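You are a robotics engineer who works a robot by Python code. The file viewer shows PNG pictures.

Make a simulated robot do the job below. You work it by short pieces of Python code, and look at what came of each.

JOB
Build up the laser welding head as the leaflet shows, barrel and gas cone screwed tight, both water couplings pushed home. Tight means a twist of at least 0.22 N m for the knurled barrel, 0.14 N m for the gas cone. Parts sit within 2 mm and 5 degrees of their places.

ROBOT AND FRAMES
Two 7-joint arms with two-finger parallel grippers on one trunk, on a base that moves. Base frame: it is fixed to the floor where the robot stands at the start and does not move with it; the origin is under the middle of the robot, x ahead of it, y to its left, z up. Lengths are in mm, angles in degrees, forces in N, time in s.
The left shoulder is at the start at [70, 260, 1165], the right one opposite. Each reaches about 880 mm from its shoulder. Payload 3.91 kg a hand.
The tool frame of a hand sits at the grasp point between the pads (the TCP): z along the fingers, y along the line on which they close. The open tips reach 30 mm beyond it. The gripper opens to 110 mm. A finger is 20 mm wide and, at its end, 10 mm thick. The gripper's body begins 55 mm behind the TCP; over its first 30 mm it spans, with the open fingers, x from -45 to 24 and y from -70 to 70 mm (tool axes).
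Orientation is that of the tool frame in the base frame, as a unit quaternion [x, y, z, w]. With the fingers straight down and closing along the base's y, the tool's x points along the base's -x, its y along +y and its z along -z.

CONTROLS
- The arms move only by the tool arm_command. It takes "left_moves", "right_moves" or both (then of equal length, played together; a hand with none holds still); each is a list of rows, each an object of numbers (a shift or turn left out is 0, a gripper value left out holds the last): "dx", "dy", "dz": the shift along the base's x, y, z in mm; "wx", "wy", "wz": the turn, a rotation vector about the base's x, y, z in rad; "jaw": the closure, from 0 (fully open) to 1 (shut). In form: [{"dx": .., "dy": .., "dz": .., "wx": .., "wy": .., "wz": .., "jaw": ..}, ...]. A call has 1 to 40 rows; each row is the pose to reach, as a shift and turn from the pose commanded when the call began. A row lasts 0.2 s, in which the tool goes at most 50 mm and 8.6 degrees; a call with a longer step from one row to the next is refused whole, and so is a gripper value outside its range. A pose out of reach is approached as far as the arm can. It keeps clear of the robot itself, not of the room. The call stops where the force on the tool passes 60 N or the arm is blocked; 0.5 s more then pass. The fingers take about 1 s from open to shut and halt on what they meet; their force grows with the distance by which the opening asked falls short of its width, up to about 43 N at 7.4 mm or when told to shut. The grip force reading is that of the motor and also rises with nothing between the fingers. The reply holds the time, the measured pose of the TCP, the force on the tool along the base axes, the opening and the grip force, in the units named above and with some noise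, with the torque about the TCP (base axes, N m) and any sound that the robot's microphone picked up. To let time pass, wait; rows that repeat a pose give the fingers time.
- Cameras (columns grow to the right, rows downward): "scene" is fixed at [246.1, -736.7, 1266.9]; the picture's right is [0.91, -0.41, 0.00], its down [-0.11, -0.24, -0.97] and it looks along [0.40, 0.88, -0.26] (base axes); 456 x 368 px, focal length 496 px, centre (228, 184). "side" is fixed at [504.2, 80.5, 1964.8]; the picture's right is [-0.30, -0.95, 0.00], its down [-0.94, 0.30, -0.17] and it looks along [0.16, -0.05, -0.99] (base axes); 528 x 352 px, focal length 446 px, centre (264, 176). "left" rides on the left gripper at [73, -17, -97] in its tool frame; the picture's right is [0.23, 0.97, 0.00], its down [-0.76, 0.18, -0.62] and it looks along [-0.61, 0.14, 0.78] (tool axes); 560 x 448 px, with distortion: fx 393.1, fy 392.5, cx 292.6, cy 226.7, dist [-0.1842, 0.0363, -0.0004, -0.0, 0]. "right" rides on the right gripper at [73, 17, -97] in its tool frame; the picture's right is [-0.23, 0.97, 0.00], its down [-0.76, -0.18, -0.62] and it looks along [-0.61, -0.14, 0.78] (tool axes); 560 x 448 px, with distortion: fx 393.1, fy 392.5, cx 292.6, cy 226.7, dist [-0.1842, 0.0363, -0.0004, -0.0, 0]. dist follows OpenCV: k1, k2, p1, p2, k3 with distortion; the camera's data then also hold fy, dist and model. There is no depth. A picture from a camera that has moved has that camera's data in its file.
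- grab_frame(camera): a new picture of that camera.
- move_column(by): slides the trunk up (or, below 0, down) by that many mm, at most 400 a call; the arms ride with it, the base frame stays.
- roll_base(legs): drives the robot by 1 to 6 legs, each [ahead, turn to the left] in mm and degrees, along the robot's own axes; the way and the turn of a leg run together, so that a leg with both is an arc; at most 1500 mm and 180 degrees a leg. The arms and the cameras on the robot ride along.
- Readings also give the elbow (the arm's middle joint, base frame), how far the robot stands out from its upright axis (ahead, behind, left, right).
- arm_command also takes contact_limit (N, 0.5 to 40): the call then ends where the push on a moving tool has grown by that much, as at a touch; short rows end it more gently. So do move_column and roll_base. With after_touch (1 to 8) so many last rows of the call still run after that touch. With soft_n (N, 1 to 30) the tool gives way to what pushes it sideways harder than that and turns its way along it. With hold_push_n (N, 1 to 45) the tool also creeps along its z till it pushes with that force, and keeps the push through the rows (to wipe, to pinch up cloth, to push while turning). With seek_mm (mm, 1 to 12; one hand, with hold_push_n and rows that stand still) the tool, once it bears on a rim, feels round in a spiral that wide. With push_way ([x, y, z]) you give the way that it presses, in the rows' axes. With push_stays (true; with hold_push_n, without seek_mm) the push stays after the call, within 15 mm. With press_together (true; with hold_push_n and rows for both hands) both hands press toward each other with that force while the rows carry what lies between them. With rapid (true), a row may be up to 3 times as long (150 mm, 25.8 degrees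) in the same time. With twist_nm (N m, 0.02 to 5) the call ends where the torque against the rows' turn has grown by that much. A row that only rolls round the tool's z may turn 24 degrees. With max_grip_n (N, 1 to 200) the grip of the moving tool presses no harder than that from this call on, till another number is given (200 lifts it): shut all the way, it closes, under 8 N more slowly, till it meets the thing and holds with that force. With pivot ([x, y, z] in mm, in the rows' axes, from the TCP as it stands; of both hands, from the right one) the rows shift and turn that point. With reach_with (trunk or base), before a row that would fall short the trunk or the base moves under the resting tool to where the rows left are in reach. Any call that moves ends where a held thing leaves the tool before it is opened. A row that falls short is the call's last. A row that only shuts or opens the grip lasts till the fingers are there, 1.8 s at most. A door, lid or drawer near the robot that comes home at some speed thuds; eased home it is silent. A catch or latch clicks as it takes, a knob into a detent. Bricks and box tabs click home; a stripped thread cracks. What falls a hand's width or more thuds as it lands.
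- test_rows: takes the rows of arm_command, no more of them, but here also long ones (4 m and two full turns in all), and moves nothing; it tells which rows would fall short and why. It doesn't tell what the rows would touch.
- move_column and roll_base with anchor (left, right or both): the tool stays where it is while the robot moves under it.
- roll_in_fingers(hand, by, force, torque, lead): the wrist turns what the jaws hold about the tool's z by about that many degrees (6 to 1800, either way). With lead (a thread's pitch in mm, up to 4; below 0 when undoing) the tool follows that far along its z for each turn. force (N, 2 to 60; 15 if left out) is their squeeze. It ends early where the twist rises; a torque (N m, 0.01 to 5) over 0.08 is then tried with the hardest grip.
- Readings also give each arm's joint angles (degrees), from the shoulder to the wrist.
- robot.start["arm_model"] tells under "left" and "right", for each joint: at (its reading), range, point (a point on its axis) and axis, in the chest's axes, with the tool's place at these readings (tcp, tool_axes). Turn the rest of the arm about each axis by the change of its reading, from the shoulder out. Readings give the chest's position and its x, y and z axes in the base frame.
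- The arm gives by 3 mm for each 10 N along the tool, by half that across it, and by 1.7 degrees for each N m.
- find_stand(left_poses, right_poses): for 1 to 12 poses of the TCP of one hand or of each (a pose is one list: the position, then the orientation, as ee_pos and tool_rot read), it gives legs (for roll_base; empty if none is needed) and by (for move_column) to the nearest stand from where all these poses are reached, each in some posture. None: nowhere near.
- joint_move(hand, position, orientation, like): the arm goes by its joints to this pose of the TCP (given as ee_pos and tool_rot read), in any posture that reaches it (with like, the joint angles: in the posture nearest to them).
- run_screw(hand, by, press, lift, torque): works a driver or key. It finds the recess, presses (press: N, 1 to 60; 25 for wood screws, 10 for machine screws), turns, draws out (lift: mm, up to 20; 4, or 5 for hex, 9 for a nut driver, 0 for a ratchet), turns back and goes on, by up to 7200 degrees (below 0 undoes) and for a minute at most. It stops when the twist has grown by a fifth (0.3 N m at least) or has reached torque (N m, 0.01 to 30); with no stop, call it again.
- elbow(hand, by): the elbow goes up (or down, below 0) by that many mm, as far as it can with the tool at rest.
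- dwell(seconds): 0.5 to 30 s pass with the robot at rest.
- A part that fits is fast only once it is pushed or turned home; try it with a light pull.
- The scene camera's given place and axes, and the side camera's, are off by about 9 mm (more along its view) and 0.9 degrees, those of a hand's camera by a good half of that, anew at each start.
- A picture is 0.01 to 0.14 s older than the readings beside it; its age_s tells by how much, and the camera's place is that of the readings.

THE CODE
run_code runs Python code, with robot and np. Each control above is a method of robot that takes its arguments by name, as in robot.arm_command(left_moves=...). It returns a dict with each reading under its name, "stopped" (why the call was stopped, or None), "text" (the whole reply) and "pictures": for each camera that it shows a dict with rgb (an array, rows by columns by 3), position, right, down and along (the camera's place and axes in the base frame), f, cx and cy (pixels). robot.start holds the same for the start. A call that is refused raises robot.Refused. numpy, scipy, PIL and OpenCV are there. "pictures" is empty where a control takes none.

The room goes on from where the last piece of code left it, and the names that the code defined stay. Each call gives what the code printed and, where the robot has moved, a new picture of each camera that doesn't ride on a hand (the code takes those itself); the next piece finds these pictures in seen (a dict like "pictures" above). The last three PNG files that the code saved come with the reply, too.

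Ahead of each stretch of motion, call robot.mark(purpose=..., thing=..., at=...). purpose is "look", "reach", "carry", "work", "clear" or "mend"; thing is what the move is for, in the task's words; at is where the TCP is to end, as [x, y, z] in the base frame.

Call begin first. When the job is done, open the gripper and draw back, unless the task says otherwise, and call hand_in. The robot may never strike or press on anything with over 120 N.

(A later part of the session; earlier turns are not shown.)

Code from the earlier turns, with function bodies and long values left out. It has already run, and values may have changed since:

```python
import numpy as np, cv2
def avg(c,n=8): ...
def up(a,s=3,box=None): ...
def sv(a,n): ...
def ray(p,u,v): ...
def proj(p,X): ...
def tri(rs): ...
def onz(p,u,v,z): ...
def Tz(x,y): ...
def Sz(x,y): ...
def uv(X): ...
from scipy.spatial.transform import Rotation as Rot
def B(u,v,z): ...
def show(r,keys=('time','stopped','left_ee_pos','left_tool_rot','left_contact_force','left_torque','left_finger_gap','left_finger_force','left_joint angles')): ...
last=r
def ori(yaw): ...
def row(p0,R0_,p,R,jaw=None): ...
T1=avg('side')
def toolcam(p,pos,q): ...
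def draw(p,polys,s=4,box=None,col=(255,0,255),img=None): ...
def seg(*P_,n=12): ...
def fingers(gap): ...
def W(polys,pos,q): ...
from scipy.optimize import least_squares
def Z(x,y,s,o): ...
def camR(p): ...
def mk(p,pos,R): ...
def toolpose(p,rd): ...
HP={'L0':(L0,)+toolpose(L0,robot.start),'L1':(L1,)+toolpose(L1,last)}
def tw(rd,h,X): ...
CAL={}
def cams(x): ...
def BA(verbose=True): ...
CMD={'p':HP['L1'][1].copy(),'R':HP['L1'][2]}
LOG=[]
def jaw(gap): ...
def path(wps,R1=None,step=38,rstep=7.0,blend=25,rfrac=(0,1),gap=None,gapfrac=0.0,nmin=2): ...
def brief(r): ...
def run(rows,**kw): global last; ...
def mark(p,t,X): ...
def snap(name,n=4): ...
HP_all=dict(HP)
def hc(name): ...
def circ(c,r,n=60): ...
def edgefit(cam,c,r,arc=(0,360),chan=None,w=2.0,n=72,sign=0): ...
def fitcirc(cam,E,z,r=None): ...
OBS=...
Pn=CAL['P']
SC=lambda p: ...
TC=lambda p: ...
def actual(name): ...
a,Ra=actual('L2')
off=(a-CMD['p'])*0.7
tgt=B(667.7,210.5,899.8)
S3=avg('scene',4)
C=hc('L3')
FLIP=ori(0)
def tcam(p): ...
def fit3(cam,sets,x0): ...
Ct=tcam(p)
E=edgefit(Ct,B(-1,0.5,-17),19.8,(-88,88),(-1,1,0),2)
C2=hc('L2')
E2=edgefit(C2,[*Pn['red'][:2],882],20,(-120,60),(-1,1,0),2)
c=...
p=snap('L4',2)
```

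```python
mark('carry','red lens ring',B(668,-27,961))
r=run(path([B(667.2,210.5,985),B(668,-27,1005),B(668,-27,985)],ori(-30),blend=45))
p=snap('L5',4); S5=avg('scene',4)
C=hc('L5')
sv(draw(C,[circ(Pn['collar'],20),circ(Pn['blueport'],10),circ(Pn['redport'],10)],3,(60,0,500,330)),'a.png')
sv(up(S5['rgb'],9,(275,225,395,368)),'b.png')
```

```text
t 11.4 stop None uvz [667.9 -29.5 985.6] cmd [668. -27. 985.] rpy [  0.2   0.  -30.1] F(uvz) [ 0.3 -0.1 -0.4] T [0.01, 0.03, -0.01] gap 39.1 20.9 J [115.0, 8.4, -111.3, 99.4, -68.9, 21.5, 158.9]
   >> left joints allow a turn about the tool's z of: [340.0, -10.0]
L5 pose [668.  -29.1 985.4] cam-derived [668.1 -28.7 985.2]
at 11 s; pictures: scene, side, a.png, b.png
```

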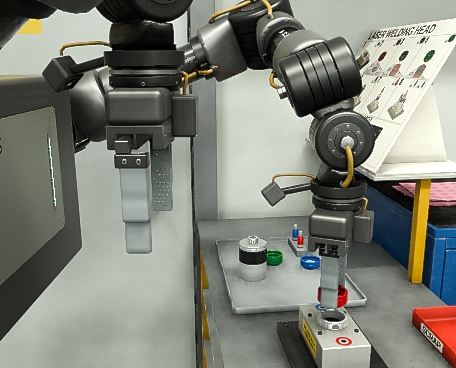

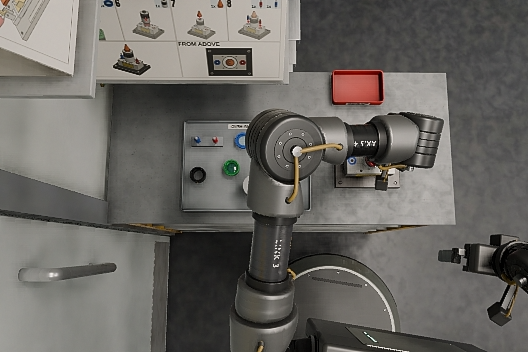

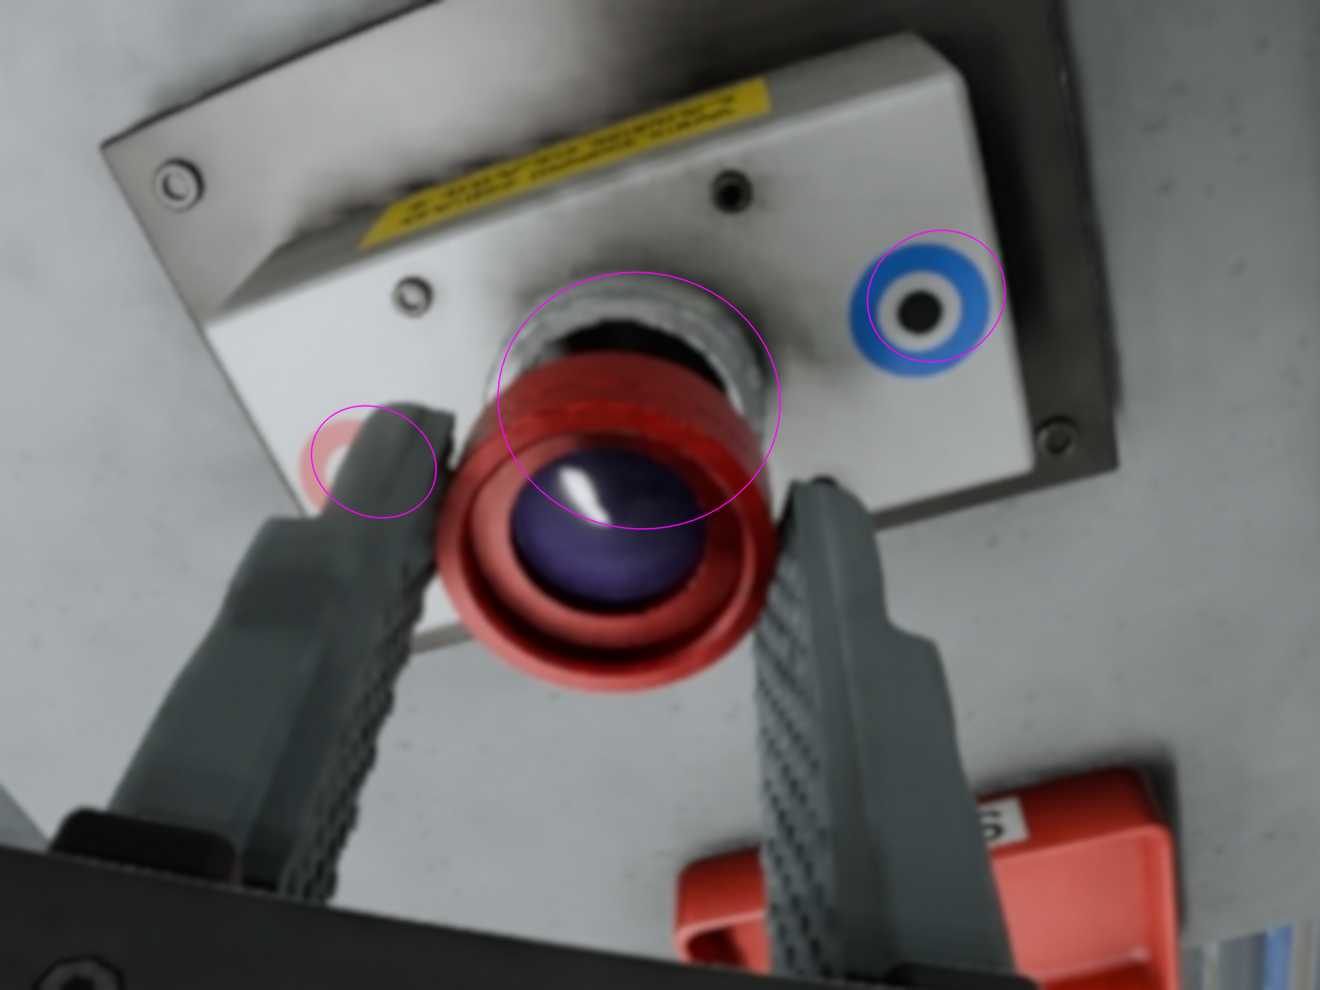

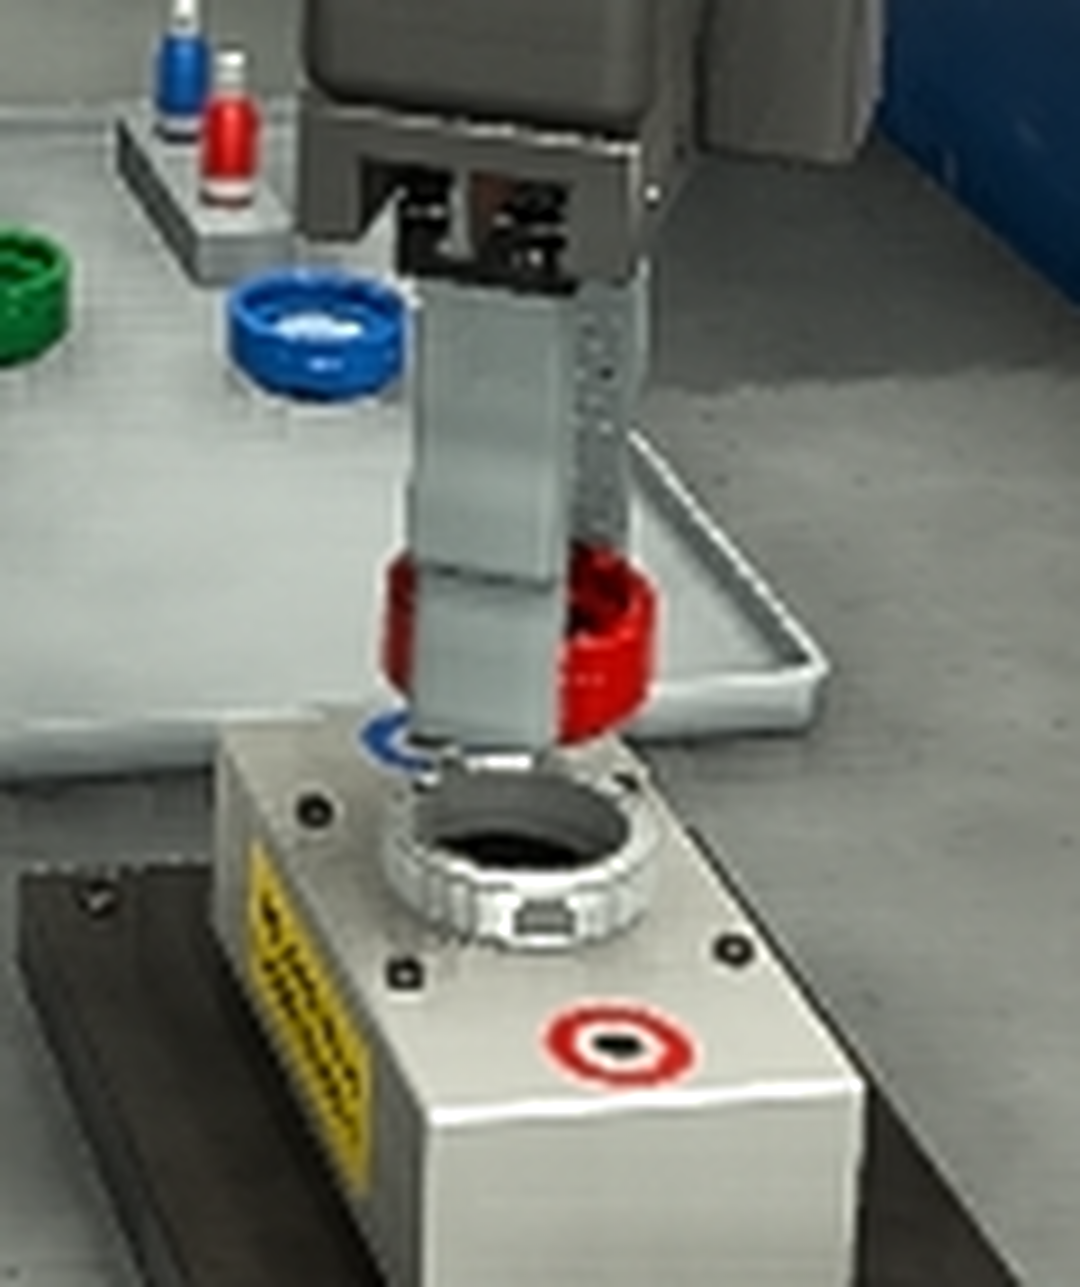

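```python
def setpose(name,cmdp,cmdR,w=.6):
    p,pos,R=HP_all[name]; HP_all[name]=(p,w*cmdp+(1-w)*pos,Rot.concatenate([cmdR,R]).mean([.5,.5]))
HP_all['L2']=(HP_all['L2'][0],0.5*HP_all['L2'][1]+0.5*(LOG[0][0]+off),HP_all['L2'][2])
for n,i in(('L3',1),('L4',2),('L5',3)): setpose(n,LOG[i][0],LOG[i][1])
for n in('L2','L3','L5'): HP[n]=HP_all[n]
z5=lambda x,y:Z(x,y,3,(60,0))
for k,q,s in(('blueport',(920,311),.4),('sA',(731,191),.6),('sB',(412,296),.6),('bodycorner',(207,325),1),('bc3',(962,76),1),('bc4',(1033,467),1),('ps1',(178,186),1),('ps2',(1056,437),1)): OBS.append(('L5',k,z5(*q),s))
for k,q,s in(('sA',(630,631),.3),('sB',(691,740),.3),('sC',(908,722),.3),('sD',(836,611),.5),('bc3',(567,570),.6),('bc4',(815,557),.6)): OBS.append(('scene',k,Sz(*q),s))
for k,q,s in(('sD',(952,202),.3),('sC',(1052,203),.3),('sA',(955,304),.3),('sB',(1053,305),.3),('bc4',(885,191),.6),('bc3',(886,319),.6),('ps2',(847,173),.4),('ps1',(1127,363),.4)): OBS.append(('side',k,Tz(*q),s))
C3=hc('L3'); E3=edgefit(tcam(HP['L3'][0]),B(-1,-.6,-17),19.6,(-88,88),(-1,1,0),2); c,_,_=fitcirc(C3,E3,882); OBS.append(('L3','red',proj(C3,c)[0],.4))
# red port ring, visible part
C5=hc('L5'); cb=onz(C5,*z5(920,311),916.5); E=edgefit(C5,cb,10,(0,360),(1,0,-1),1.5); print('blue port ring',fitcirc(C5,E,916.5))
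pos5,R5=HP['L5'][1:]
OBS+=[('scene',R5.apply([0,-29.5,30])+pos5,Z(485,742,9,(275,225)),1)]
BA(); Pn=CAL['P']
for n in HP: print(n,uv(actual(n)[0]).round(1),uv(HP[n][1]).round(1))
```

```text
blue port ring (array([ 643.72808939, -185.269637  ,  916.5       ]), np.float64(10.194294925836484), np.float64(0.028923311132498512))
scene [ 5.67  7.78  4.4   0.58 -0.45  0.35] side [ 0.65 -0.1   4.35 -0.31  0.07 -0.42] 
hand [ 1.46 11.81  2.22 -0.12 -0.51  0.32] [0.43 0.47 0.43 0.15 0.16 0.11]
barreltop [588.1 186.5 941.5] [1.  1.2 1.2]
bc3 [637.9  28.8 916.4] [0.7 0.6 1.2]
bc4 [700.   28.5 915.5] [0.9 0.6 1.2]
black [638.1 392.1 878.3] [1.2 1.2 1.5]
blue [726.1 280.6 879.1] [0.9 0.5 1.2]
blueport [668.7  16.3 917.3] [0.6 0.5 1. ]
bodycorner [638.  -84.4 916.1] [0.6 0.7 0.8]
bodycorner2 [699.6 -86.4 917. ] [1.1 1.1 1.2]
cblue [723.2 393.1 912.5] [1.1 1.1 1.4]
ccred [723.4 349.6 912.7] [1.  0.7 1.1]
collar [668.5 -28.4 927.7] [1.  1.1 1.1]
conetip [730.8 139.6 906.4] [0.6 0.7 0.9]
green [655.6 308.3 883.2] [1.2 1.4 1.5]
lab1 [760.3 320.2 862.2] [1.1 0.7 1.5]
lab2 [772.6 320.7 861.4] [1.2 0.7 1.5]
lab3 [760.6 224.2 862.3] [1.1 0.7 1.9]
plate [609.5  51.4 877. ] [1.7 2.1 2.2]
ps1 [622.4 -98.3 875.9] [0.7 3.1 6.3]
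ps2 [717.1  39.3 878.5] [1.4 0.7 2.7]
red [667.8 209.9 881.3] [0.5 0.5 1. ]
redport [669.  -73.6 917.2] [1.  1.1 1.1]
sA [644.1  -4.7 917.7] [0.5 0.5 0.8]
sB [644.3 -52.4 917.5] [0.5 0.5 0.7]
sC [693.6 -52.6 918.2] [0.8 0.8 0.9]
sD [693.9  -4.3 919. ] [0.8 0.8 1. ]
tray1 [551.  112.8 871.3] [1.8 2.3 2.2]
tray2 [777.1 115.7 871.4] [1.1 1.1 1.7]
tray3 [550.9 428.6 870.8] [1.6 1.5 2.5]
tray4 [776.2 430.  871.8] [1.7 1.5 2.3]
res tool [-10. -55.  30.] [0.3 1.8]
res tool [-10.  55.  30.] [0.4 2.4]
L0 [ 444.2  451.8 1181.7] [ 444.2  451.9 1181.7]
L1 [ 752.9  188.  1182. ] [ 752.9  187.9 1181.9]
L2 [668.3 214.5 989.6] [668.2 214.5 989.5]
L3 [668.4 210.2 899.2] [668.2 210.2 899.1]
L5 [667.5 -27.7 985. ] [668.  -27.8 985.2]
at 11 s; pictures: none, as the robot has not moved
```

```python
CEN=B(668.9,-28.55,927.5)
def inhand(p,ztop,ch,r=19.7,arc=(-85,85),w=2.5,c0=(0,0)):
    Ct=tcam(p); E=edgefit(Ct,B(c0[0],c0[1],ztop),r,arc,ch,w); c,rr,sd=fitcirc(Ct,E,ztop); 
    c2,_,sd2=fitcirc(Ct,E,ztop,r)
    print('in hand (fwd,left):',uv(c).round(2),'r',rr.round(2),sd.round(2),'| fixed r:',uv(c2).round(2),sd2.round(2)); return uv(c)
for n in('L4','L5'):
    for z in(-19,-20): inhand(HP_all[n][0],z,(-1,1,0),arc=(-70,70))
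a,Ra=actual('L5'); C5=hc('L5')
ring=lambda z: a+(Ra*FLIP.inv()).apply(B(0,0,z))
sv(draw(C5,[circ(CEN,20),circ(CEN,16.3),circ(CEN-[0,0,10],20),circ(ring(-19.5),19.7),circ(ring(-33.5),19.7)],7,(190,70,350,245)),'a.png')
sv(np.hstack([draw(SC(S5),[circ(CEN,20),circ(CEN,16.3),circ(CEN-[0,0,10],20),circ(ring(-19.5),19.7),circ(ring(-33.5),19.7)],14,(310,275,360,340)),up(S5['rgb'],14,(310,275,360,340))]),'b.png')
```

```text
in hand (fwd,left): [ -0.36  -0.35 -19.  ] r 19.41 0.03 | fixed r: [ -0.71  -0.34 -19.  ] 0.08
in hand (fwd,left): [  0.29  -0.3  -20.  ] r 19.57 0.03 | fixed r: [  0.14  -0.3  -20.  ] 0.04
in hand (fwd,left): [ -0.24  -0.35 -19.  ] r 19.33 0.05 | fixed r: [ -0.69  -0.36 -19.  ] 0.1
in hand (fwd,left): [  0.41  -0.31 -20.  ] r 19.49 0.05 | fixed r: [  0.16  -0.31 -20.  ] 0.07
at 11 s; pictures: a.png, b.png
```

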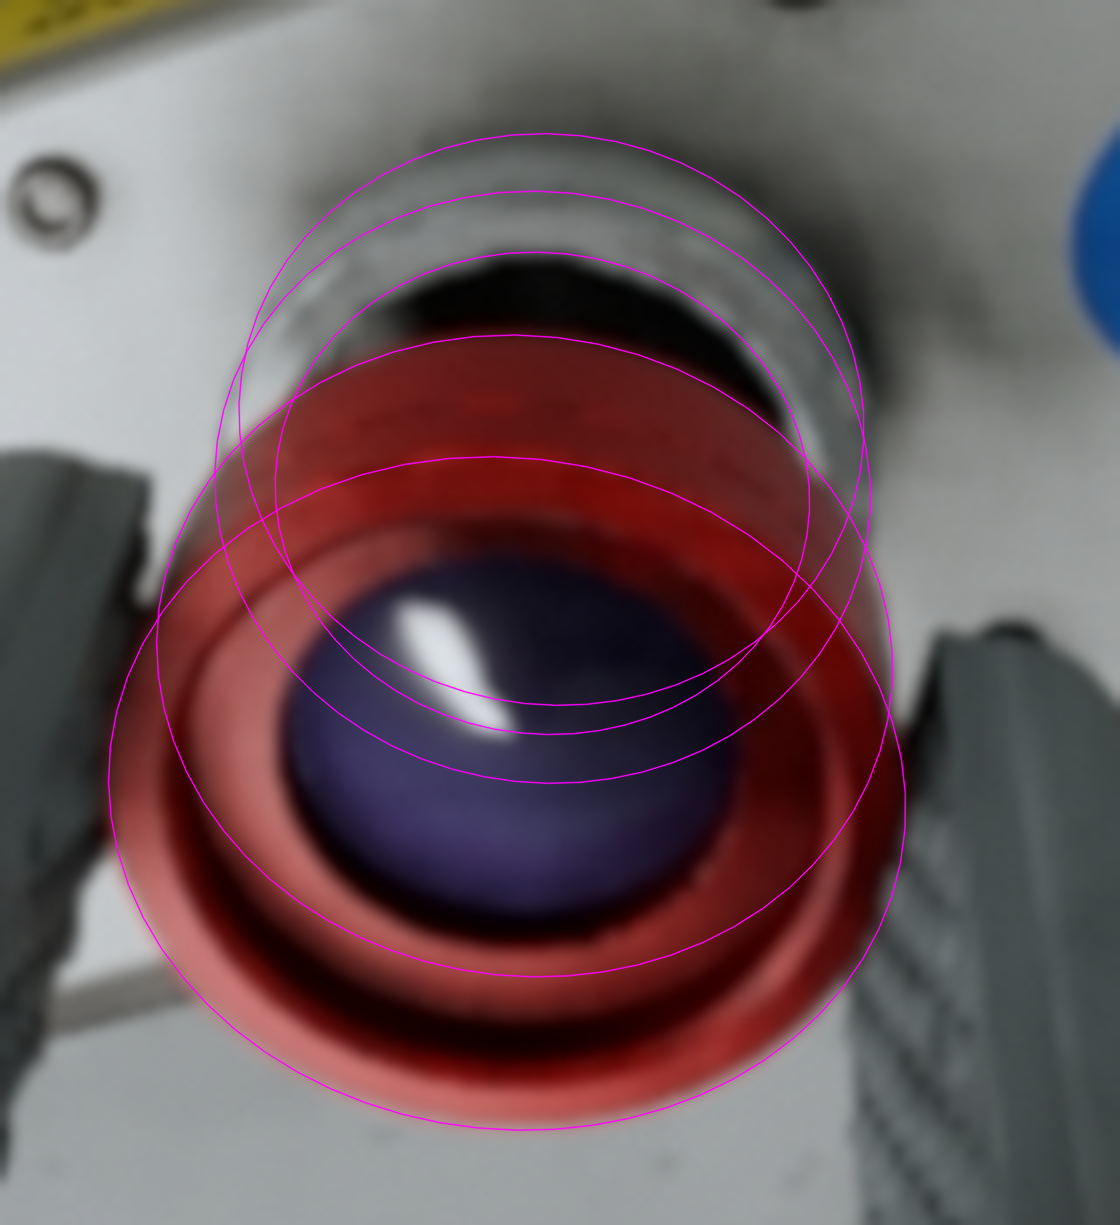

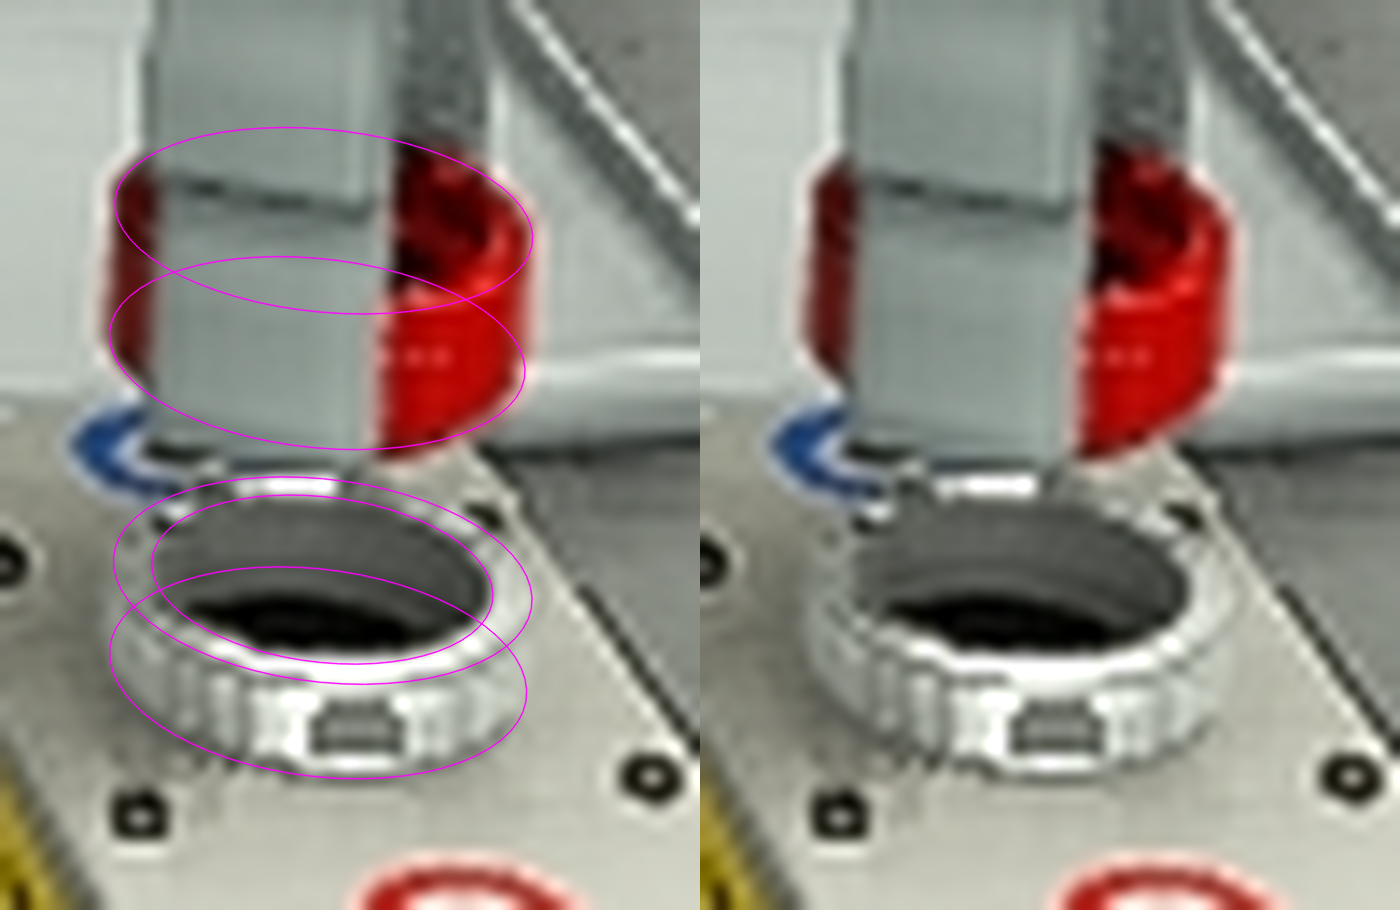

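```python
d=B(1.5,-0.6,0)
mark('carry','red lens ring',B(668.9,-28.5,961))
rows=[dict(dx=d[0],dy=d[1],dz=float(z)) for z in(-6,-11,-15,-17,-19,-21,-23,-24.5,-26,-27)]
cmd_before=CMD['p'].copy()
r=run(rows,contact_limit=4)
p=snap('L6',3); S6=avg('scene',4)
sv(up(p['rgb'],4,(130,40,430,300)),'a.png'); sv(up(S6['rgb'],12,(300,275,370,350)),'b.png')
```

```text
t 13.8 stop stopped in row 9 (left hand): the force on the tool changed by as much as was asked; the commanded pose now lies on the row's line, as far along as the tool got uvz [669.2 -29.6 960.2] cmd [669.2 -29.6 960.2] rpy [  0.2   0.  -30.1] F(uvz) [-1.4 -0.1  0.8] T [-0.02, 0.01, -0.02] gap 39.1 20.9 J [112.3, 8.1, -112.2, 98.9, -68.2, 18.9, 158.6]
   >> left joints allow a turn about the tool's z of: [340.0, -10.0]
   >> stopped in row 9 (left hand): the force on the tool changed by as much as was asked; the commanded pose now lies on the row's line, as far along as the tool got
L6 pose [669.8 -29.3 960.8] cam-derived [670.4 -29.  961.5]
at 14 s; pictures: scene, side, a.png, b.png
```

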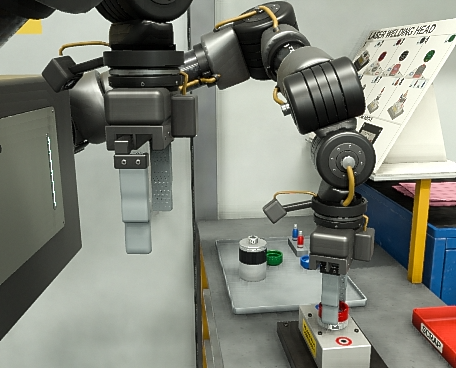

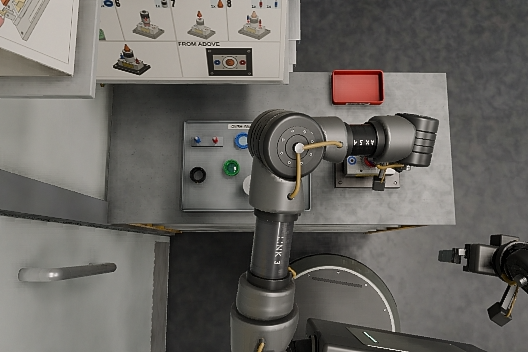

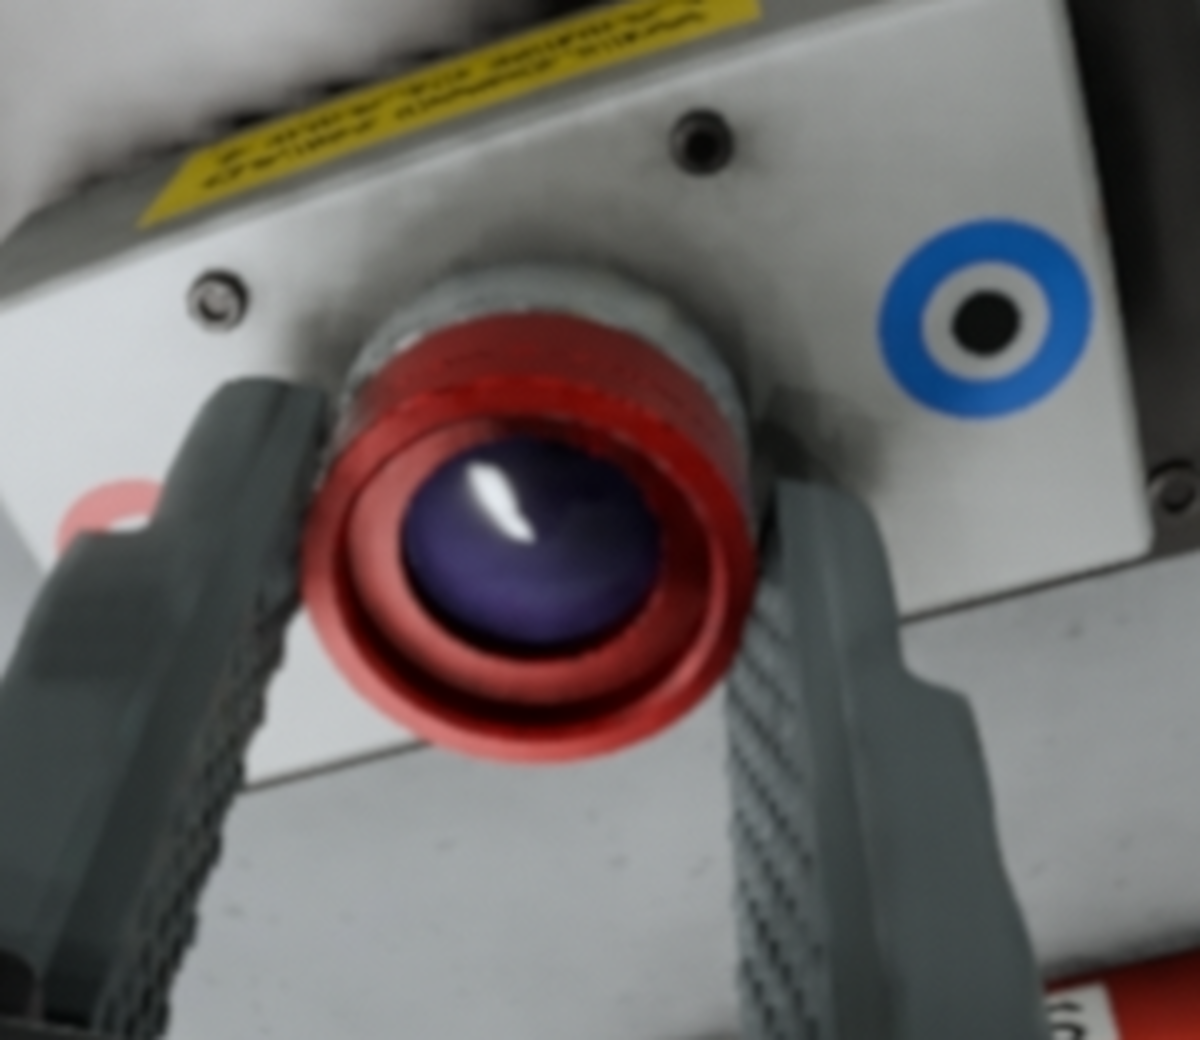

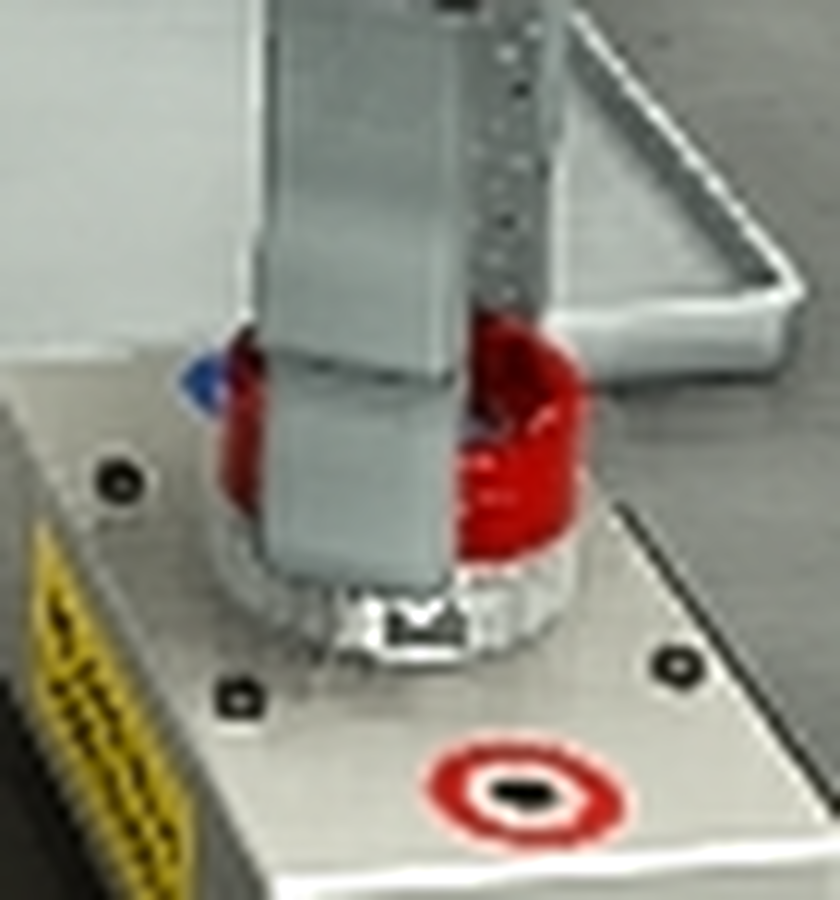

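```python
CMD['p']=cmd_before+d; CMD['p'][2]=960.8; CMD['R']=ori(-30); LOG[-1]=(CMD['p'].copy(),CMD['R'],r); print(uv(CMD['p']))
for l in LOG: print(uv(l[0]).round(),uv(np.array(l[2]['left_elbow'])).round(),l[2]['stands out'])
Cs,Ct_=CAL['C']['scene'],CAL['C']['side']
for k,(t,s) in {'handlebot':((116,267),(155,212)),'handletop':((24,275),(147,88)),'shelfcorner':((288,83),(374,179)),'benchcorner':((108,224),(199,222))}.items():
    X,e=tri([ray(Ct_,*t),ray(Cs,*s)]); print(k,uv(X).round(),e)
print('door foot',uv(onz(Ct_,168,300,0)),uv(onz(Ct_,153,300,0)),'wall at bench',uv(onz(Ct_,108,150,858)))
print('upper shelf corner', [uv(onz(Ct_,95,97,z)).round() for z in(1380,1450,1520)])
L1c=hc('L1'); X,e=tri([ray(L1c,*Z(213,677,4,(190,0))),ray(Ct_,288,83),ray(Cs,374,179)]); print('shelf corner',uv(X),e)
print([uv(onz(L1c,u,v,X[2])).round() for u,v in((300,172),(400,178),(550,189))])
sv(up(T1['rgb'],4,(0,190,200,352)),'a.png')
```

```text
[669.5 -27.6 960.8]
[668. 213. 990.] [ 552.  411. 1333.] [518.0, 284.0, 566.0, 420.0]
[668. 210. 900.] [ 583.  408. 1258.] [519.0, 284.0, 570.0, 420.0]
[667. 211. 901.] [ 585.  410. 1257.] [518.0, 284.0, 570.0, 420.0]
[668. -27. 985.] [ 614.  202. 1312.] [553.0, 284.0, 350.0, 420.0]
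[669. -28. 961.] [ 621.  192. 1297.] [555.0, 284.0, 348.0, 420.0]
handlebot [412. 573. 898.] [0.0, 0.0]
handletop [ 408.  631. 1199.] [3.0, 3.0]
shelfcorner [ 805.  177. 1065.] [0.6, 0.6]
benchcorner [519. 614. 853.] [4.1, 4.1]
door foot [237.78024948 632.31237653   0.        ] [237.3470666 696.4341747   0.       ] wall at bench [702.60478884 624.2373547  858.        ]
upper shelf corner [array([ 662.,  461., 1380.]), array([ 638.,  433., 1450.]), array([ 613.,  405., 1520.])]
shelf corner [ 803.75380109  174.24506776 1066.00050176] [3.3, 3.3, 0.9]
[array([ 803.,  206., 1066.]), array([ 802.,  270., 1066.]), array([ 800.,  380., 1066.])]
at 14 s; pictures: a.png
```

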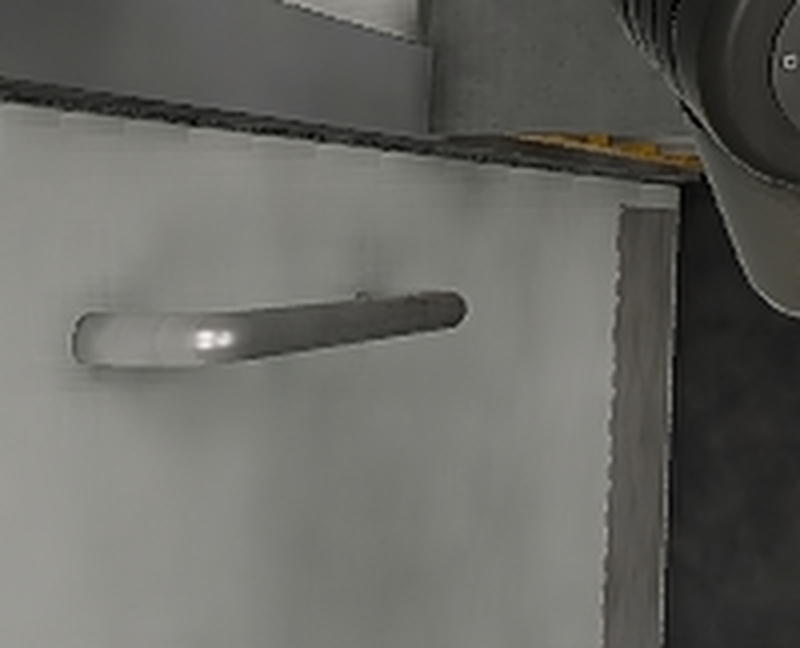

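```python
AM=robot.start['arm_model']['left']
CH=np.array([143.5,-69.7,1164.5]); CR=Rot.from_euler('z',-25.95,degrees=True)
def fk(q,full=False):
    R=Rot.identity(); t=np.zeros(3); P_=[];A=[]
    for i in range(7):
        p=np.array(AM['point'][i]); a=np.array(AM['axis'][i])
        pw=R.apply(p)+t; aw=R.apply(a); P_.append(CR.apply(pw)+CH); A.append(CR.apply(aw))
        Ri=Rot.from_rotvec(aw*np.radians(q[i]-AM['at'][i])); R=Ri*R; t=Ri.apply(t-pw)+pw
    pos=CR.apply(R.apply(AM['tcp'])+t)+CH; Rt=CR*R*Rot.from_matrix(np.array(AM['tool_axes']).T)
    return (pos,Rt,np.array(P_),np.array(A)) if full else (pos,Rt)
def jac(q):
    pos,Rt,P_,A=fk(q,True); return pos,Rt,np.vstack([np.cross(A,pos-P_).T/1000,A.T]),P_
RNG=np.array(AM['range'])
def track(q,p1,R1,n=20):
    q=np.array(q,float); p0,R0_=fk(q); w=(R1*R0_.inv()).as_rotvec()
    for s in np.linspace(0,1,n+1)[1:]:
        for it in range(3):
            pos,Rt,J,P_=jac(q); e=np.r_[(p0+s*(p1-p0)-pos)/1000,(Rot.from_rotvec(w*s)*R0_*Rt.inv()).as_rotvec()]
            q+=np.degrees(np.linalg.pinv(J)@e)
    return q
def swivel(q):
    P_=fk(q,True)[2]; s,e,w=P_[1],P_[3],P_[5]; a=(w-s)/np.linalg.norm(w-s); lat=np.cross([0,0,1],a); lat/=np.linalg.norm(lat); upv=np.cross(a,lat)
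    return np.degrees(np.arctan2((e-s)@upv,(e-s)@lat))
qp=np.array(AM['at']); print('start',swivel(qp))
for l in LOG:
    q=np.array(l[2]['left_joint angles']); pos,Rt,P_,A=fk(q,True)
    qs=track(qp,pos,Rt); print(uv(pos).round(1),uv(P_[3]).round(),round(swivel(q),1),q,'minnorm',round(swivel(qs),1),qs.round(0)); qp=q
qb=track(qp,B(638,392,900),ori(-60)); print(qb.round(),uv(fk(qb,True)[2][3]).round(),swivel(qb))
def nullwalk(q,n=14,st=6):
    p1,R1=fk(q); out=[]
    for sg in(1,-1):
        qq=q.copy(); prev=None
        for i in range(n):
            J=jac(qq)[2]; v=np.linalg.svd(J)[2][-1]
            v=v*sg*np.sign(v[0]) if prev is None else v*np.sign(v@prev); prev=v
            qq=track(qq+v*st,p1,R1,1); out.append(qq.copy())
    out.sort(key=swivel)
    for qq in out[::2]: print(round(swivel(qq)),qq.round(),uv(fk(qq,True)[2][3]).round(),'ok' if ((qq>RNG[:,0])&(qq<RNG[:,1])).all() else 'LIMIT')
nullwalk(qb)
```

```text
start 52.54456362412609
[668.8 214.  989.8] [ 551.  409. 1332.] 39.1 [ 126.9   40.3 -128.2  117.9  -66.4   18.1  140.8] minnorm 38.2 [ 126.   41. -127.  118.  -68.   18.  141.]
[668.2 209.7 898.6] [ 583.  409. 1257.] 37.2 [ 111.2   41.3 -123.9  116.3  -65.9    5.6  140.3] minnorm 42.0 [ 115.   39. -131.  117.  -60.    7.  141.]
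[668.3 209.5 901.4] [ 583.  409. 1259.] 37.0 [ 111.5   41.4 -123.7  116.4  -66.1    5.9  140.1] minnorm 37.0 [ 112.   41. -124.  116.  -66.    6.  140.]
[667.4 -28.7 985.7] [ 613.  198. 1314.] 41.0 [ 115.     8.4 -111.3   99.4  -68.9   21.5  158.9] minnorm 41.0 [ 115.    8. -111.   99.  -69.   21.  159.]
[669.6 -28.7 962. ] [ 620.  195. 1297.] 40.7 [ 112.3    8.1 -112.2   98.9  -68.2   18.9  158.6] minnorm 41.0 [ 113.    8. -113.   99.  -68.   19.  159.]
[ 122.   68. -134.  114.  -73.    5.   82.] [ 466.  538. 1234.] 31.283286534605477
8 [ 75.  71. -69. 112. -98.  -2.  79.] [ 464.  545. 1137.] LIMIT
11 [ 82.  72. -79. 112. -94.  -1.  79.] [ 464.  547. 1150.] LIMIT
14 [ 89.  72. -88. 113. -91.   0.  79.] [ 463.  547. 1163.] LIMIT
17 [ 96.  72. -97. 113. -88.   1.  80.] [ 463.  547. 1176.] LIMIT
21 [ 103.   71. -106.  113.  -84.    2.   80.] [ 463.  547. 1189.] LIMIT
24 [ 109.   71. -115.  114.  -81.    3.   80.] [ 464.  545. 1202.] ok
27 [ 116.   69. -125.  114.  -77.    4.   81.] [ 465.  542. 1217.] ok
33 [ 125.   66. -138.  114.  -70.    6.   82.] [ 467.  535. 1242.] ok
38 [ 130.   64. -147.  115.  -65.    7.   83.] [ 470.  528. 1262.] LIMIT
43 [ 134.   60. -156.  115.  -59.    8.   84.] [ 474.  518. 1282.] LIMIT
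49 [ 137.   56. -164.  116.  -52.    9.   85.] [ 480.  504. 1304.] LIMIT
55 [ 139.   51. -171.  116.  -44.   10.   87.] [ 488.  486. 1325.] LIMIT
62 [ 140.   46. -178.  116.  -36.   11.   88.] [ 497.  464. 1345.] LIMIT
69 [ 140.   41. -184.  117.  -27.   12.   90.] [ 508.  439. 1361.] LIMIT
at 14 s; pictures: none, as the robot has not moved
```

```python
CH0=CH.copy()
def clear(q):
    P_=fk(q,True)[2]; e=uv(P_[3]); s=uv(P_[1]); w=uv(P_[4])
    pts_=np.vstack([np.linspace(s,e,10),np.linspace(e,w,10)])
    hd=min(np.linalg.norm(p_-np.array([412,573,np.clip(p_[2],898,1200)])) for p_ in pts_)-12
    sh=1e9
    for z in(1380,1420,1460,1500,1550,1600):
        c=uv(onz(CAL['C']['side'],95,97,z))
        for p_ in pts_: sh=min(sh,np.linalg.norm([max(c[0]-p_[0],0),max(c[1]-p_[1],0),max(z-25-p_[2],0)]))
    return e.round(),'wall',round(620-e[1]),'handle',round(hd),'upper',round(sh)
q6=np.array(last['left_joint angles'])
for dzc in(150,200,250):
    print('---',dzc); CH=CH0.copy(); q=track(q6,B(669,-28,1000),ori(-30))
    p1,R1=fk(q)
    for s in np.linspace(0,1,6)[1:]:
        CH=CH0+[0,0,dzc*s]; q=track(q,p1,R1,2)
    for X,y in(((669,-28,1000),-30),((655,180,1000),-45),((645,300,1000),-55),((638,392,980),-60),((638,392,900),-60),((638,392,990),-60),((669,-28,1000),-30),((723,393,990),-90),((723,393,925),-90),((669,-74,1000),-90),((669,-74,940),-90),((669,-28,1080),-30)):
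        q=track(q,B(*X),ori(y),10); print(X,round(swivel(q)),q.round(),*clear(q))
CH=CH0.copy()
```

```text
--- 150
(669, -28, 1000) 40 [ 100.    6. -118.   96.  -62.    8.  157.] [ 639.  183. 1369.] wall 437 handle 374 upper 253
(655, 180, 1000) 41 [ 106.   36. -128.  116.  -59.   -0.  130.] [ 606.  376. 1386.] wall 244 handle 295 upper 78
(645, 300, 1000) 40 [ 111.   53. -135.  117.  -60.   -1.  102.] [ 541.  475. 1383.] wall 145 handle 226 upper 92
(638, 392, 980) 40 [ 113.   65. -140.  111.  -60.   -1.   80.] [ 487.  528. 1364.] wall 92 handle 172 upper 103
(638, 392, 900) 48 [ 100.   61. -141.  104.  -48.   -5.   78.] [ 513.  511. 1325.] wall 109 handle 160 upper 134
(638, 392, 990) 39 [ 115.   65. -140.  112.  -61.    0.   80.] [ 484.  529. 1368.] wall 91 handle 174 upper 99
(669, -28, 1000) 41 [ 101.    6. -118.   96.  -62.    8.  157.] [ 639.  182. 1370.] wall 438 handle 374 upper 253
(723, 393, 990) 50 [ 114.   52. -147.   93.  -52.   12.   47.] [ 542.  472. 1390.] wall 148 handle 231 upper 59
(723, 393, 925) 54 [ 104.   50. -146.   88.  -44.   10.   47.] [ 559.  461. 1349.] wall 159 handle 219 upper 81
(669, -74, 1000) 46 [ 102.   -1. -122.   89.  -58.   13.   99.] [ 628.  132. 1379.] wall 488 handle 382 upper 292
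(669, -74, 940) 46 [  96.   -3. -125.   85.  -55.    9.   97.] [ 631.  122. 1334.] wall 498 handle 382 upper 314
(669, -28, 1080) 36 [ 106.    9. -109.   98.  -71.   14.  157.] [ 632.  198. 1411.] wall 422 handle 374 upper 224
--- 200
(669, -28, 1000) 41 [  95.    5. -121.   92.  -60.    4.  155.] [ 641.  175. 1383.] wall 445 handle 391 upper 252
(655, 180, 1000) 44 [ 101.   34. -131.  112.  -54.   -4.  127.] [ 615.  365. 1405.] wall 255 handle 319 upper 74
(645, 300, 1000) 45 [ 105.   51. -138.  114.  -53.   -5.  101.] [ 557.  463. 1410.] wall 157 handle 258 upper 75
(638, 392, 980) 47 [ 107.   62. -144.  107.  -50.   -3.   79.] [ 507.  515. 1397.] wall 105 handle 210 upper 91
(638, 392, 900) 54 [  93.   57. -143.   98.  -39.   -5.   77.] [ 532.  493. 1350.] wall 127 handle 194 upper 114
(638, 392, 990) 46 [ 108.   62. -144.  108.  -52.   -3.   79.] [ 503.  517. 1402.] wall 103 handle 213 upper 87
(669, -28, 1000) 41 [  95.    5. -121.   92.  -59.    4.  155.] [ 641.  175. 1383.] wall 445 handle 391 upper 252
(723, 393, 990) 56 [ 107.   49. -150.   90.  -43.   11.   48.] [ 559.  458. 1416.] wall 162 handle 265 upper 51
(723, 393, 925) 60 [  97.   47. -149.   83.  -36.   10.   48.] [ 574.  444. 1370.] wall 176 handle 250 upper 69
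(669, -74, 1000) 47 [  97.   -3. -125.   86.  -55.   10.   98.] [ 630.  123. 1393.] wall 497 handle 400 upper 289
(669, -74, 940) 47 [  90.   -5. -129.   79.  -52.    7.   95.] [ 628.  112. 1346.] wall 508 handle 399 upper 312
(669, -28, 1080) 36 [ 101.    8. -112.   97.  -69.    8.  156.] [ 639.  193. 1425.] wall 427 handle 391 upper 224
--- 250
(669, -28, 1000) 41 [  90.    4. -124.   87.  -56.    1.  152.] [ 640.  166. 1395.] wall 454 handle 412 upper 253
(655, 180, 1000) 47 [  95.   32. -134.  107.  -49.   -7.  125.] [ 623.  352. 1422.] wall 268 handle 344 upper 79
(645, 300, 1000) 50 [  99.   48. -142.  109.  -45.   -7.   99.] [ 572.  447. 1434.] wall 173 handle 291 upper 57
(638, 392, 980) 54 [ 100.   57. -147.  102.  -41.   -4.   79.] [ 529.  497. 1425.] wall 123 handle 240 upper 79
(638, 392, 900) 60 [  85.   52. -146.   91.  -31.   -4.   77.] [ 550.  471. 1369.] wall 149 handle 222 upper 97
(638, 392, 990) 53 [ 101.   58. -148.  103.  -42.   -4.   79.] [ 525.  500. 1432.] wall 120 handle 243 upper 77
(669, -28, 1000) 41 [  90.    4. -124.   87.  -56.    1.  152.] [ 640.  166. 1395.] wall 454 handle 412 upper 253
(723, 393, 990) 62 [ 101.   45. -154.   86.  -34.   11.   50.] [ 576.  440. 1438.] wall 180 handle 298 upper 40
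(723, 393, 925) 66 [  90.   42. -152.   77.  -28.   11.   50.] [ 587.  423. 1386.] wall 197 handle 279 upper 62
(669, -74, 1000) 48 [  92.   -5. -129.   81.  -51.    8.   96.] [ 628.  112. 1407.] wall 508 handle 422 upper 287
(669, -74, 940) 49 [  85.   -7. -133.   73.  -48.    7.   93.] [ 620.  100. 1359.] wall 520 handle 420 upper 309
(669, -28, 1080) 36 [  96.    7. -114.   94.  -66.    4.  154.] [ 642.  187. 1438.] wall 433 handle 413 upper 221
at 14 s; pictures: none, as the robot has not moved
```

```python
CR0=CR
def setbase(ahead,turn):
    global CH,CR
    h=np.radians(-25.95+turn/2); CH=CH0+ahead*np.array([np.cos(h),np.sin(h),0]); CR=Rot.from_euler('z',-25.95+turn,degrees=True)
for ahead,turn in((0,-28),(0,-36),(0,-44),(25,-32)):
    setbase(0,0); print('---',ahead,turn); q=track(q6,B(669,-28,1000),ori(-30)); p1,R1=fk(q)
    for s in np.linspace(0,1,8)[1:]:
        setbase(ahead*s,turn*s); q=track(q,p1,R1,2)
    print('shoulder',uv(fk(q,True)[2][1]).round())
    for X,y in(((669,-28,1000),-30),((645,300,1000),-55),((638,392,980),-60),((638,392,900),-60),((669,-28,1000),-30),((726,281,990),-30),((726,281,900),-30),((595,216,940),-30),((669,-28,1080),-30),((723,393,990),-90),((723,393,925),-90),((669,-74,1000),-90),((669,-74,940),-90)):
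        q=track(q,B(*X),ori(y),10); print(X,round(swivel(q)),q.round(),*clear(q))
setbase(0,0)
```

```text
--- 0 -28
shoulder [ 369.  144. 1165.]
(669, -28, 1000) 29 [ 123.   46. -114.  131.  -76.   17.  178.] [ 715.  203. 1309.] wall 417 handle 404 upper 257
(645, 300, 1000) -26 [ 152.  104. -106.  139. -132.   23.  100.] [ 574.  458. 1107.] wall 162 handle 187 upper 194
(638, 392, 980) -43 [ 150.  114.  -94.  124. -146.    7.   73.] [ 532.  468. 1052.] wall 152 handle 148 upper 135
(638, 392, 900) -35 [ 151.  124. -104.  121. -139.   -7.   71.] [496. 460. 996.] wall 160 handle 129 upper 199
(669, -28, 1000) 46 [ 138.   38. -139.  131.  -56.   18.  179.] [ 680.  185. 1378.] wall 435 handle 409 upper 248
(726, 281, 990) -26 [ 191.  104. -150.  119. -133.    6.  120.] [ 622.  418. 1097.] wall 202 handle 248 upper 202
(726, 281, 900) -29 [ 183.  116. -146.  116. -133.   -9.  119.] [ 602.  403. 1014.] wall 217 handle 242 upper 256
(595, 216, 940) -14 [ 192.  108. -151.  165. -123.   33.  159.] [ 625.  409. 1073.] wall 211 handle 255 upper 273
(669, -28, 1080) -29 [ 267.  145. -217.  125. -136.   25.  175.] [ 747.  112. 1175.] wall 508 handle 419 upper 387
(723, 393, 990) 25 [ 230.   65. -233.  109.  -84.   15.   36.] [ 503.  483. 1269.] wall 137 handle 133 upper 109
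(723, 393, 925) 31 [ 232.   67. -246.  109.  -74.    9.   37.] [ 513.  485. 1249.] wall 135 handle 130 upper 146
(669, -74, 1000) -20 [ 259.  148. -226.  122. -128.   11.  119.] [ 743.   95. 1121.] wall 525 handle 419 upper 414
(669, -74, 940) -18 [ 251.  147. -228.  122. -124.    2.  119.] [ 736.  108. 1075.] wall 512 handle 419 upper 423
--- 0 -36
shoulder [ 390.  113. 1165.]
(669, -28, 1000) 24 [ 128.   58. -116.  139.  -80.   18.  183.] [ 737.  200. 1293.] wall 420 handle 429 upper 265
(645, 300, 1000) -50 [ 154.  112.  -89.  140. -152.   25.   92.] [ 608.  407. 1062.] wall 213 handle 245 upper 207
(638, 392, 980) -65 [ 152.  120.  -77.  121. -163.    3.   69.] [ 571.  416. 1024.] wall 204 handle 211 upper 132
(638, 392, 900) -59 [ 155.  131.  -86.  118. -158.  -11.   67.] [534. 399. 961.] wall 221 handle 201 upper 198
(669, -28, 1000) 45 [ 148.   46. -150.  138.  -56.   16.  181.] [ 694.  181. 1382.] wall 439 handle 434 upper 250
(726, 281, 990) 28 [ 228.   60. -233.  124.  -78.   16.  116.] [ 547.  434. 1293.] wall 186 handle 203 upper 124
(726, 281, 900) 36 [ 230.   65. -251.  123.  -66.    4.  116.] [ 572.  433. 1258.] wall 187 handle 208 upper 136
(595, 216, 940) 37 [ 228.   61. -238.  157.  -71.    2.  149.] [ 554.  434. 1283.] wall 186 handle 203 upper 132
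(669, -28, 1080) 38 [ 158.   47. -143.  135.  -64.   31.  179.] [ 664.  212. 1407.] wall 408 handle 422 upper 212
(723, 393, 990) -98 [ 199.  115. -106.   96. -185.  -17.   53.] [ 676.  330. 1043.] wall 290 handle 342 upper 114
(723, 393, 925) -101 [ 197.  123. -101.   95. -188.  -26.   54.] [665. 310. 993.] wall 310 handle 350 upper 177
(669, -74, 1000) -66 [ 245.  159. -188.  134. -163.   19.  124.] [ 720.  -29. 1043.] wall 649 handle 448 upper 479
(669, -74, 940) -64 [ 235.  159. -187.  133. -162.    8.  124.] [701.  -9. 984.] wall 629 handle 448 upper 479
--- 0 -44
shoulder [ 407.   79. 1165.]
(669, -28, 1000) 17 [ 135.   70. -117.  146.  -87.   21.  186.] [ 754.  196. 1263.] wall 424 handle 454 upper 280
(645, 300, 1000) -74 [ 152.  117.  -71.  138. -169.   23.   83.] [ 637.  354. 1040.] wall 266 handle 302 upper 208
(638, 392, 980) -87 [ 150.  122.  -58.  115. -178.   -3.   66.] [ 608.  366. 1017.] wall 254 handle 273 upper 128
(638, 392, 900) -82 [ 157.  133.  -66.  112. -175.  -17.   65.] [577. 344. 952.] wall 276 handle 269 upper 198
(669, -28, 1000) 39 [ 160.   56. -160.  145.  -62.   16.  183.] [ 713.  188. 1360.] wall 432 handle 455 upper 253
(726, 281, 990) 28 [ 239.   49. -247.  123.  -78.   16.  110.] [ 531.  414. 1293.] wall 206 handle 208 upper 140
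(726, 281, 900) 35 [ 245.   54. -266.  122.  -69.    4.  110.] [ 554.  419. 1250.] wall 201 handle 204 upper 156
(595, 216, 940) 37 [ 242.   47. -255.  157.  -70.    2.  139.] [ 516.  422. 1285.] wall 198 handle 190 upper 166
(669, -28, 1080) 38 [ 175.   49. -163.  141.  -61.   32.  180.] [ 660.  211. 1415.] wall 409 handle 442 upper 211
(723, 393, 990) 26 [ 248.   43. -256.  105.  -84.   15.   24.] [ 489.  435. 1269.] wall 185 handle 160 upper 118
(723, 393, 925) 28 [ 254.   45. -267.  105.  -79.    8.   24.] [ 496.  442. 1232.] wall 178 handle 147 upper 160
(669, -74, 1000) -15 [ 257.  123. -220.  143. -121.   25.  129.] [ 785.   87. 1138.] wall 533 handle 482 upper 430
(669, -74, 940) -9 [ 246.  122. -222.  143. -117.   13.  129.] [ 779.  102. 1096.] wall 518 handle 480 upper 436
--- 25 -32
shoulder [ 403.  119. 1165.]
(669, -28, 1000) 27 [ 126.   52. -114.  141.  -77.   18.  186.] [ 747.  195. 1304.] wall 425 handle 430 upper 266
(645, 300, 1000) -45 [ 154.  110.  -92.  145. -147.   30.   94.] [ 608.  425. 1073.] wall 195 handle 233 upper 209
(638, 392, 980) -60 [ 152.  119.  -81.  125. -159.    7.   69.] [ 566.  432. 1027.] wall 188 handle 197 upper 136
(638, 392, 900) -54 [ 154.  131.  -90.  123. -154.   -7.   67.] [529. 415. 964.] wall 205 handle 185 upper 199
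(669, -28, 1000) 46 [ 144.   42. -145.  140.  -54.   15.  184.] [ 704.  175. 1389.] wall 445 handle 434 upper 253
(726, 281, 990) 28 [ 224.   62. -227.  127.  -78.   16.  119.] [ 554.  442. 1294.] wall 178 handle 203 upper 116
(726, 281, 900) 36 [ 225.   68. -245.  126.  -67.    3.  118.] [ 580.  441. 1258.] wall 179 handle 210 upper 128
(595, 216, 940) 38 [ 222.   65. -230.  161.  -71.    2.  154.] [ 573.  438. 1280.] wall 182 handle 213 upper 119
(669, -28, 1080) 41 [ 156.   42. -141.  136.  -59.   31.  182.] [ 666.  209. 1423.] wall 411 handle 423 upper 211
(723, 393, 990) -98 [ 206.  117. -113.  102. -186.  -13.   52.] [ 686.  336. 1037.] wall 284 handle 343 upper 115
(723, 393, 925) -102 [ 202.  126. -106.  101. -189.  -22.   53.] [676. 313. 986.] wall 307 handle 353 upper 176
(669, -74, 1000) -76 [ 245.  169. -185.  136. -170.   22.  126.] [ 714.  -59. 1038.] wall 679 handle 443 upper 469
(669, -74, 940) -75 [ 235.  169. -185.  136. -170.   11.  126.] [692. -39. 976.] wall 659 handle 443 upper 469
at 14 s; pictures: none, as the robot has not moved
```

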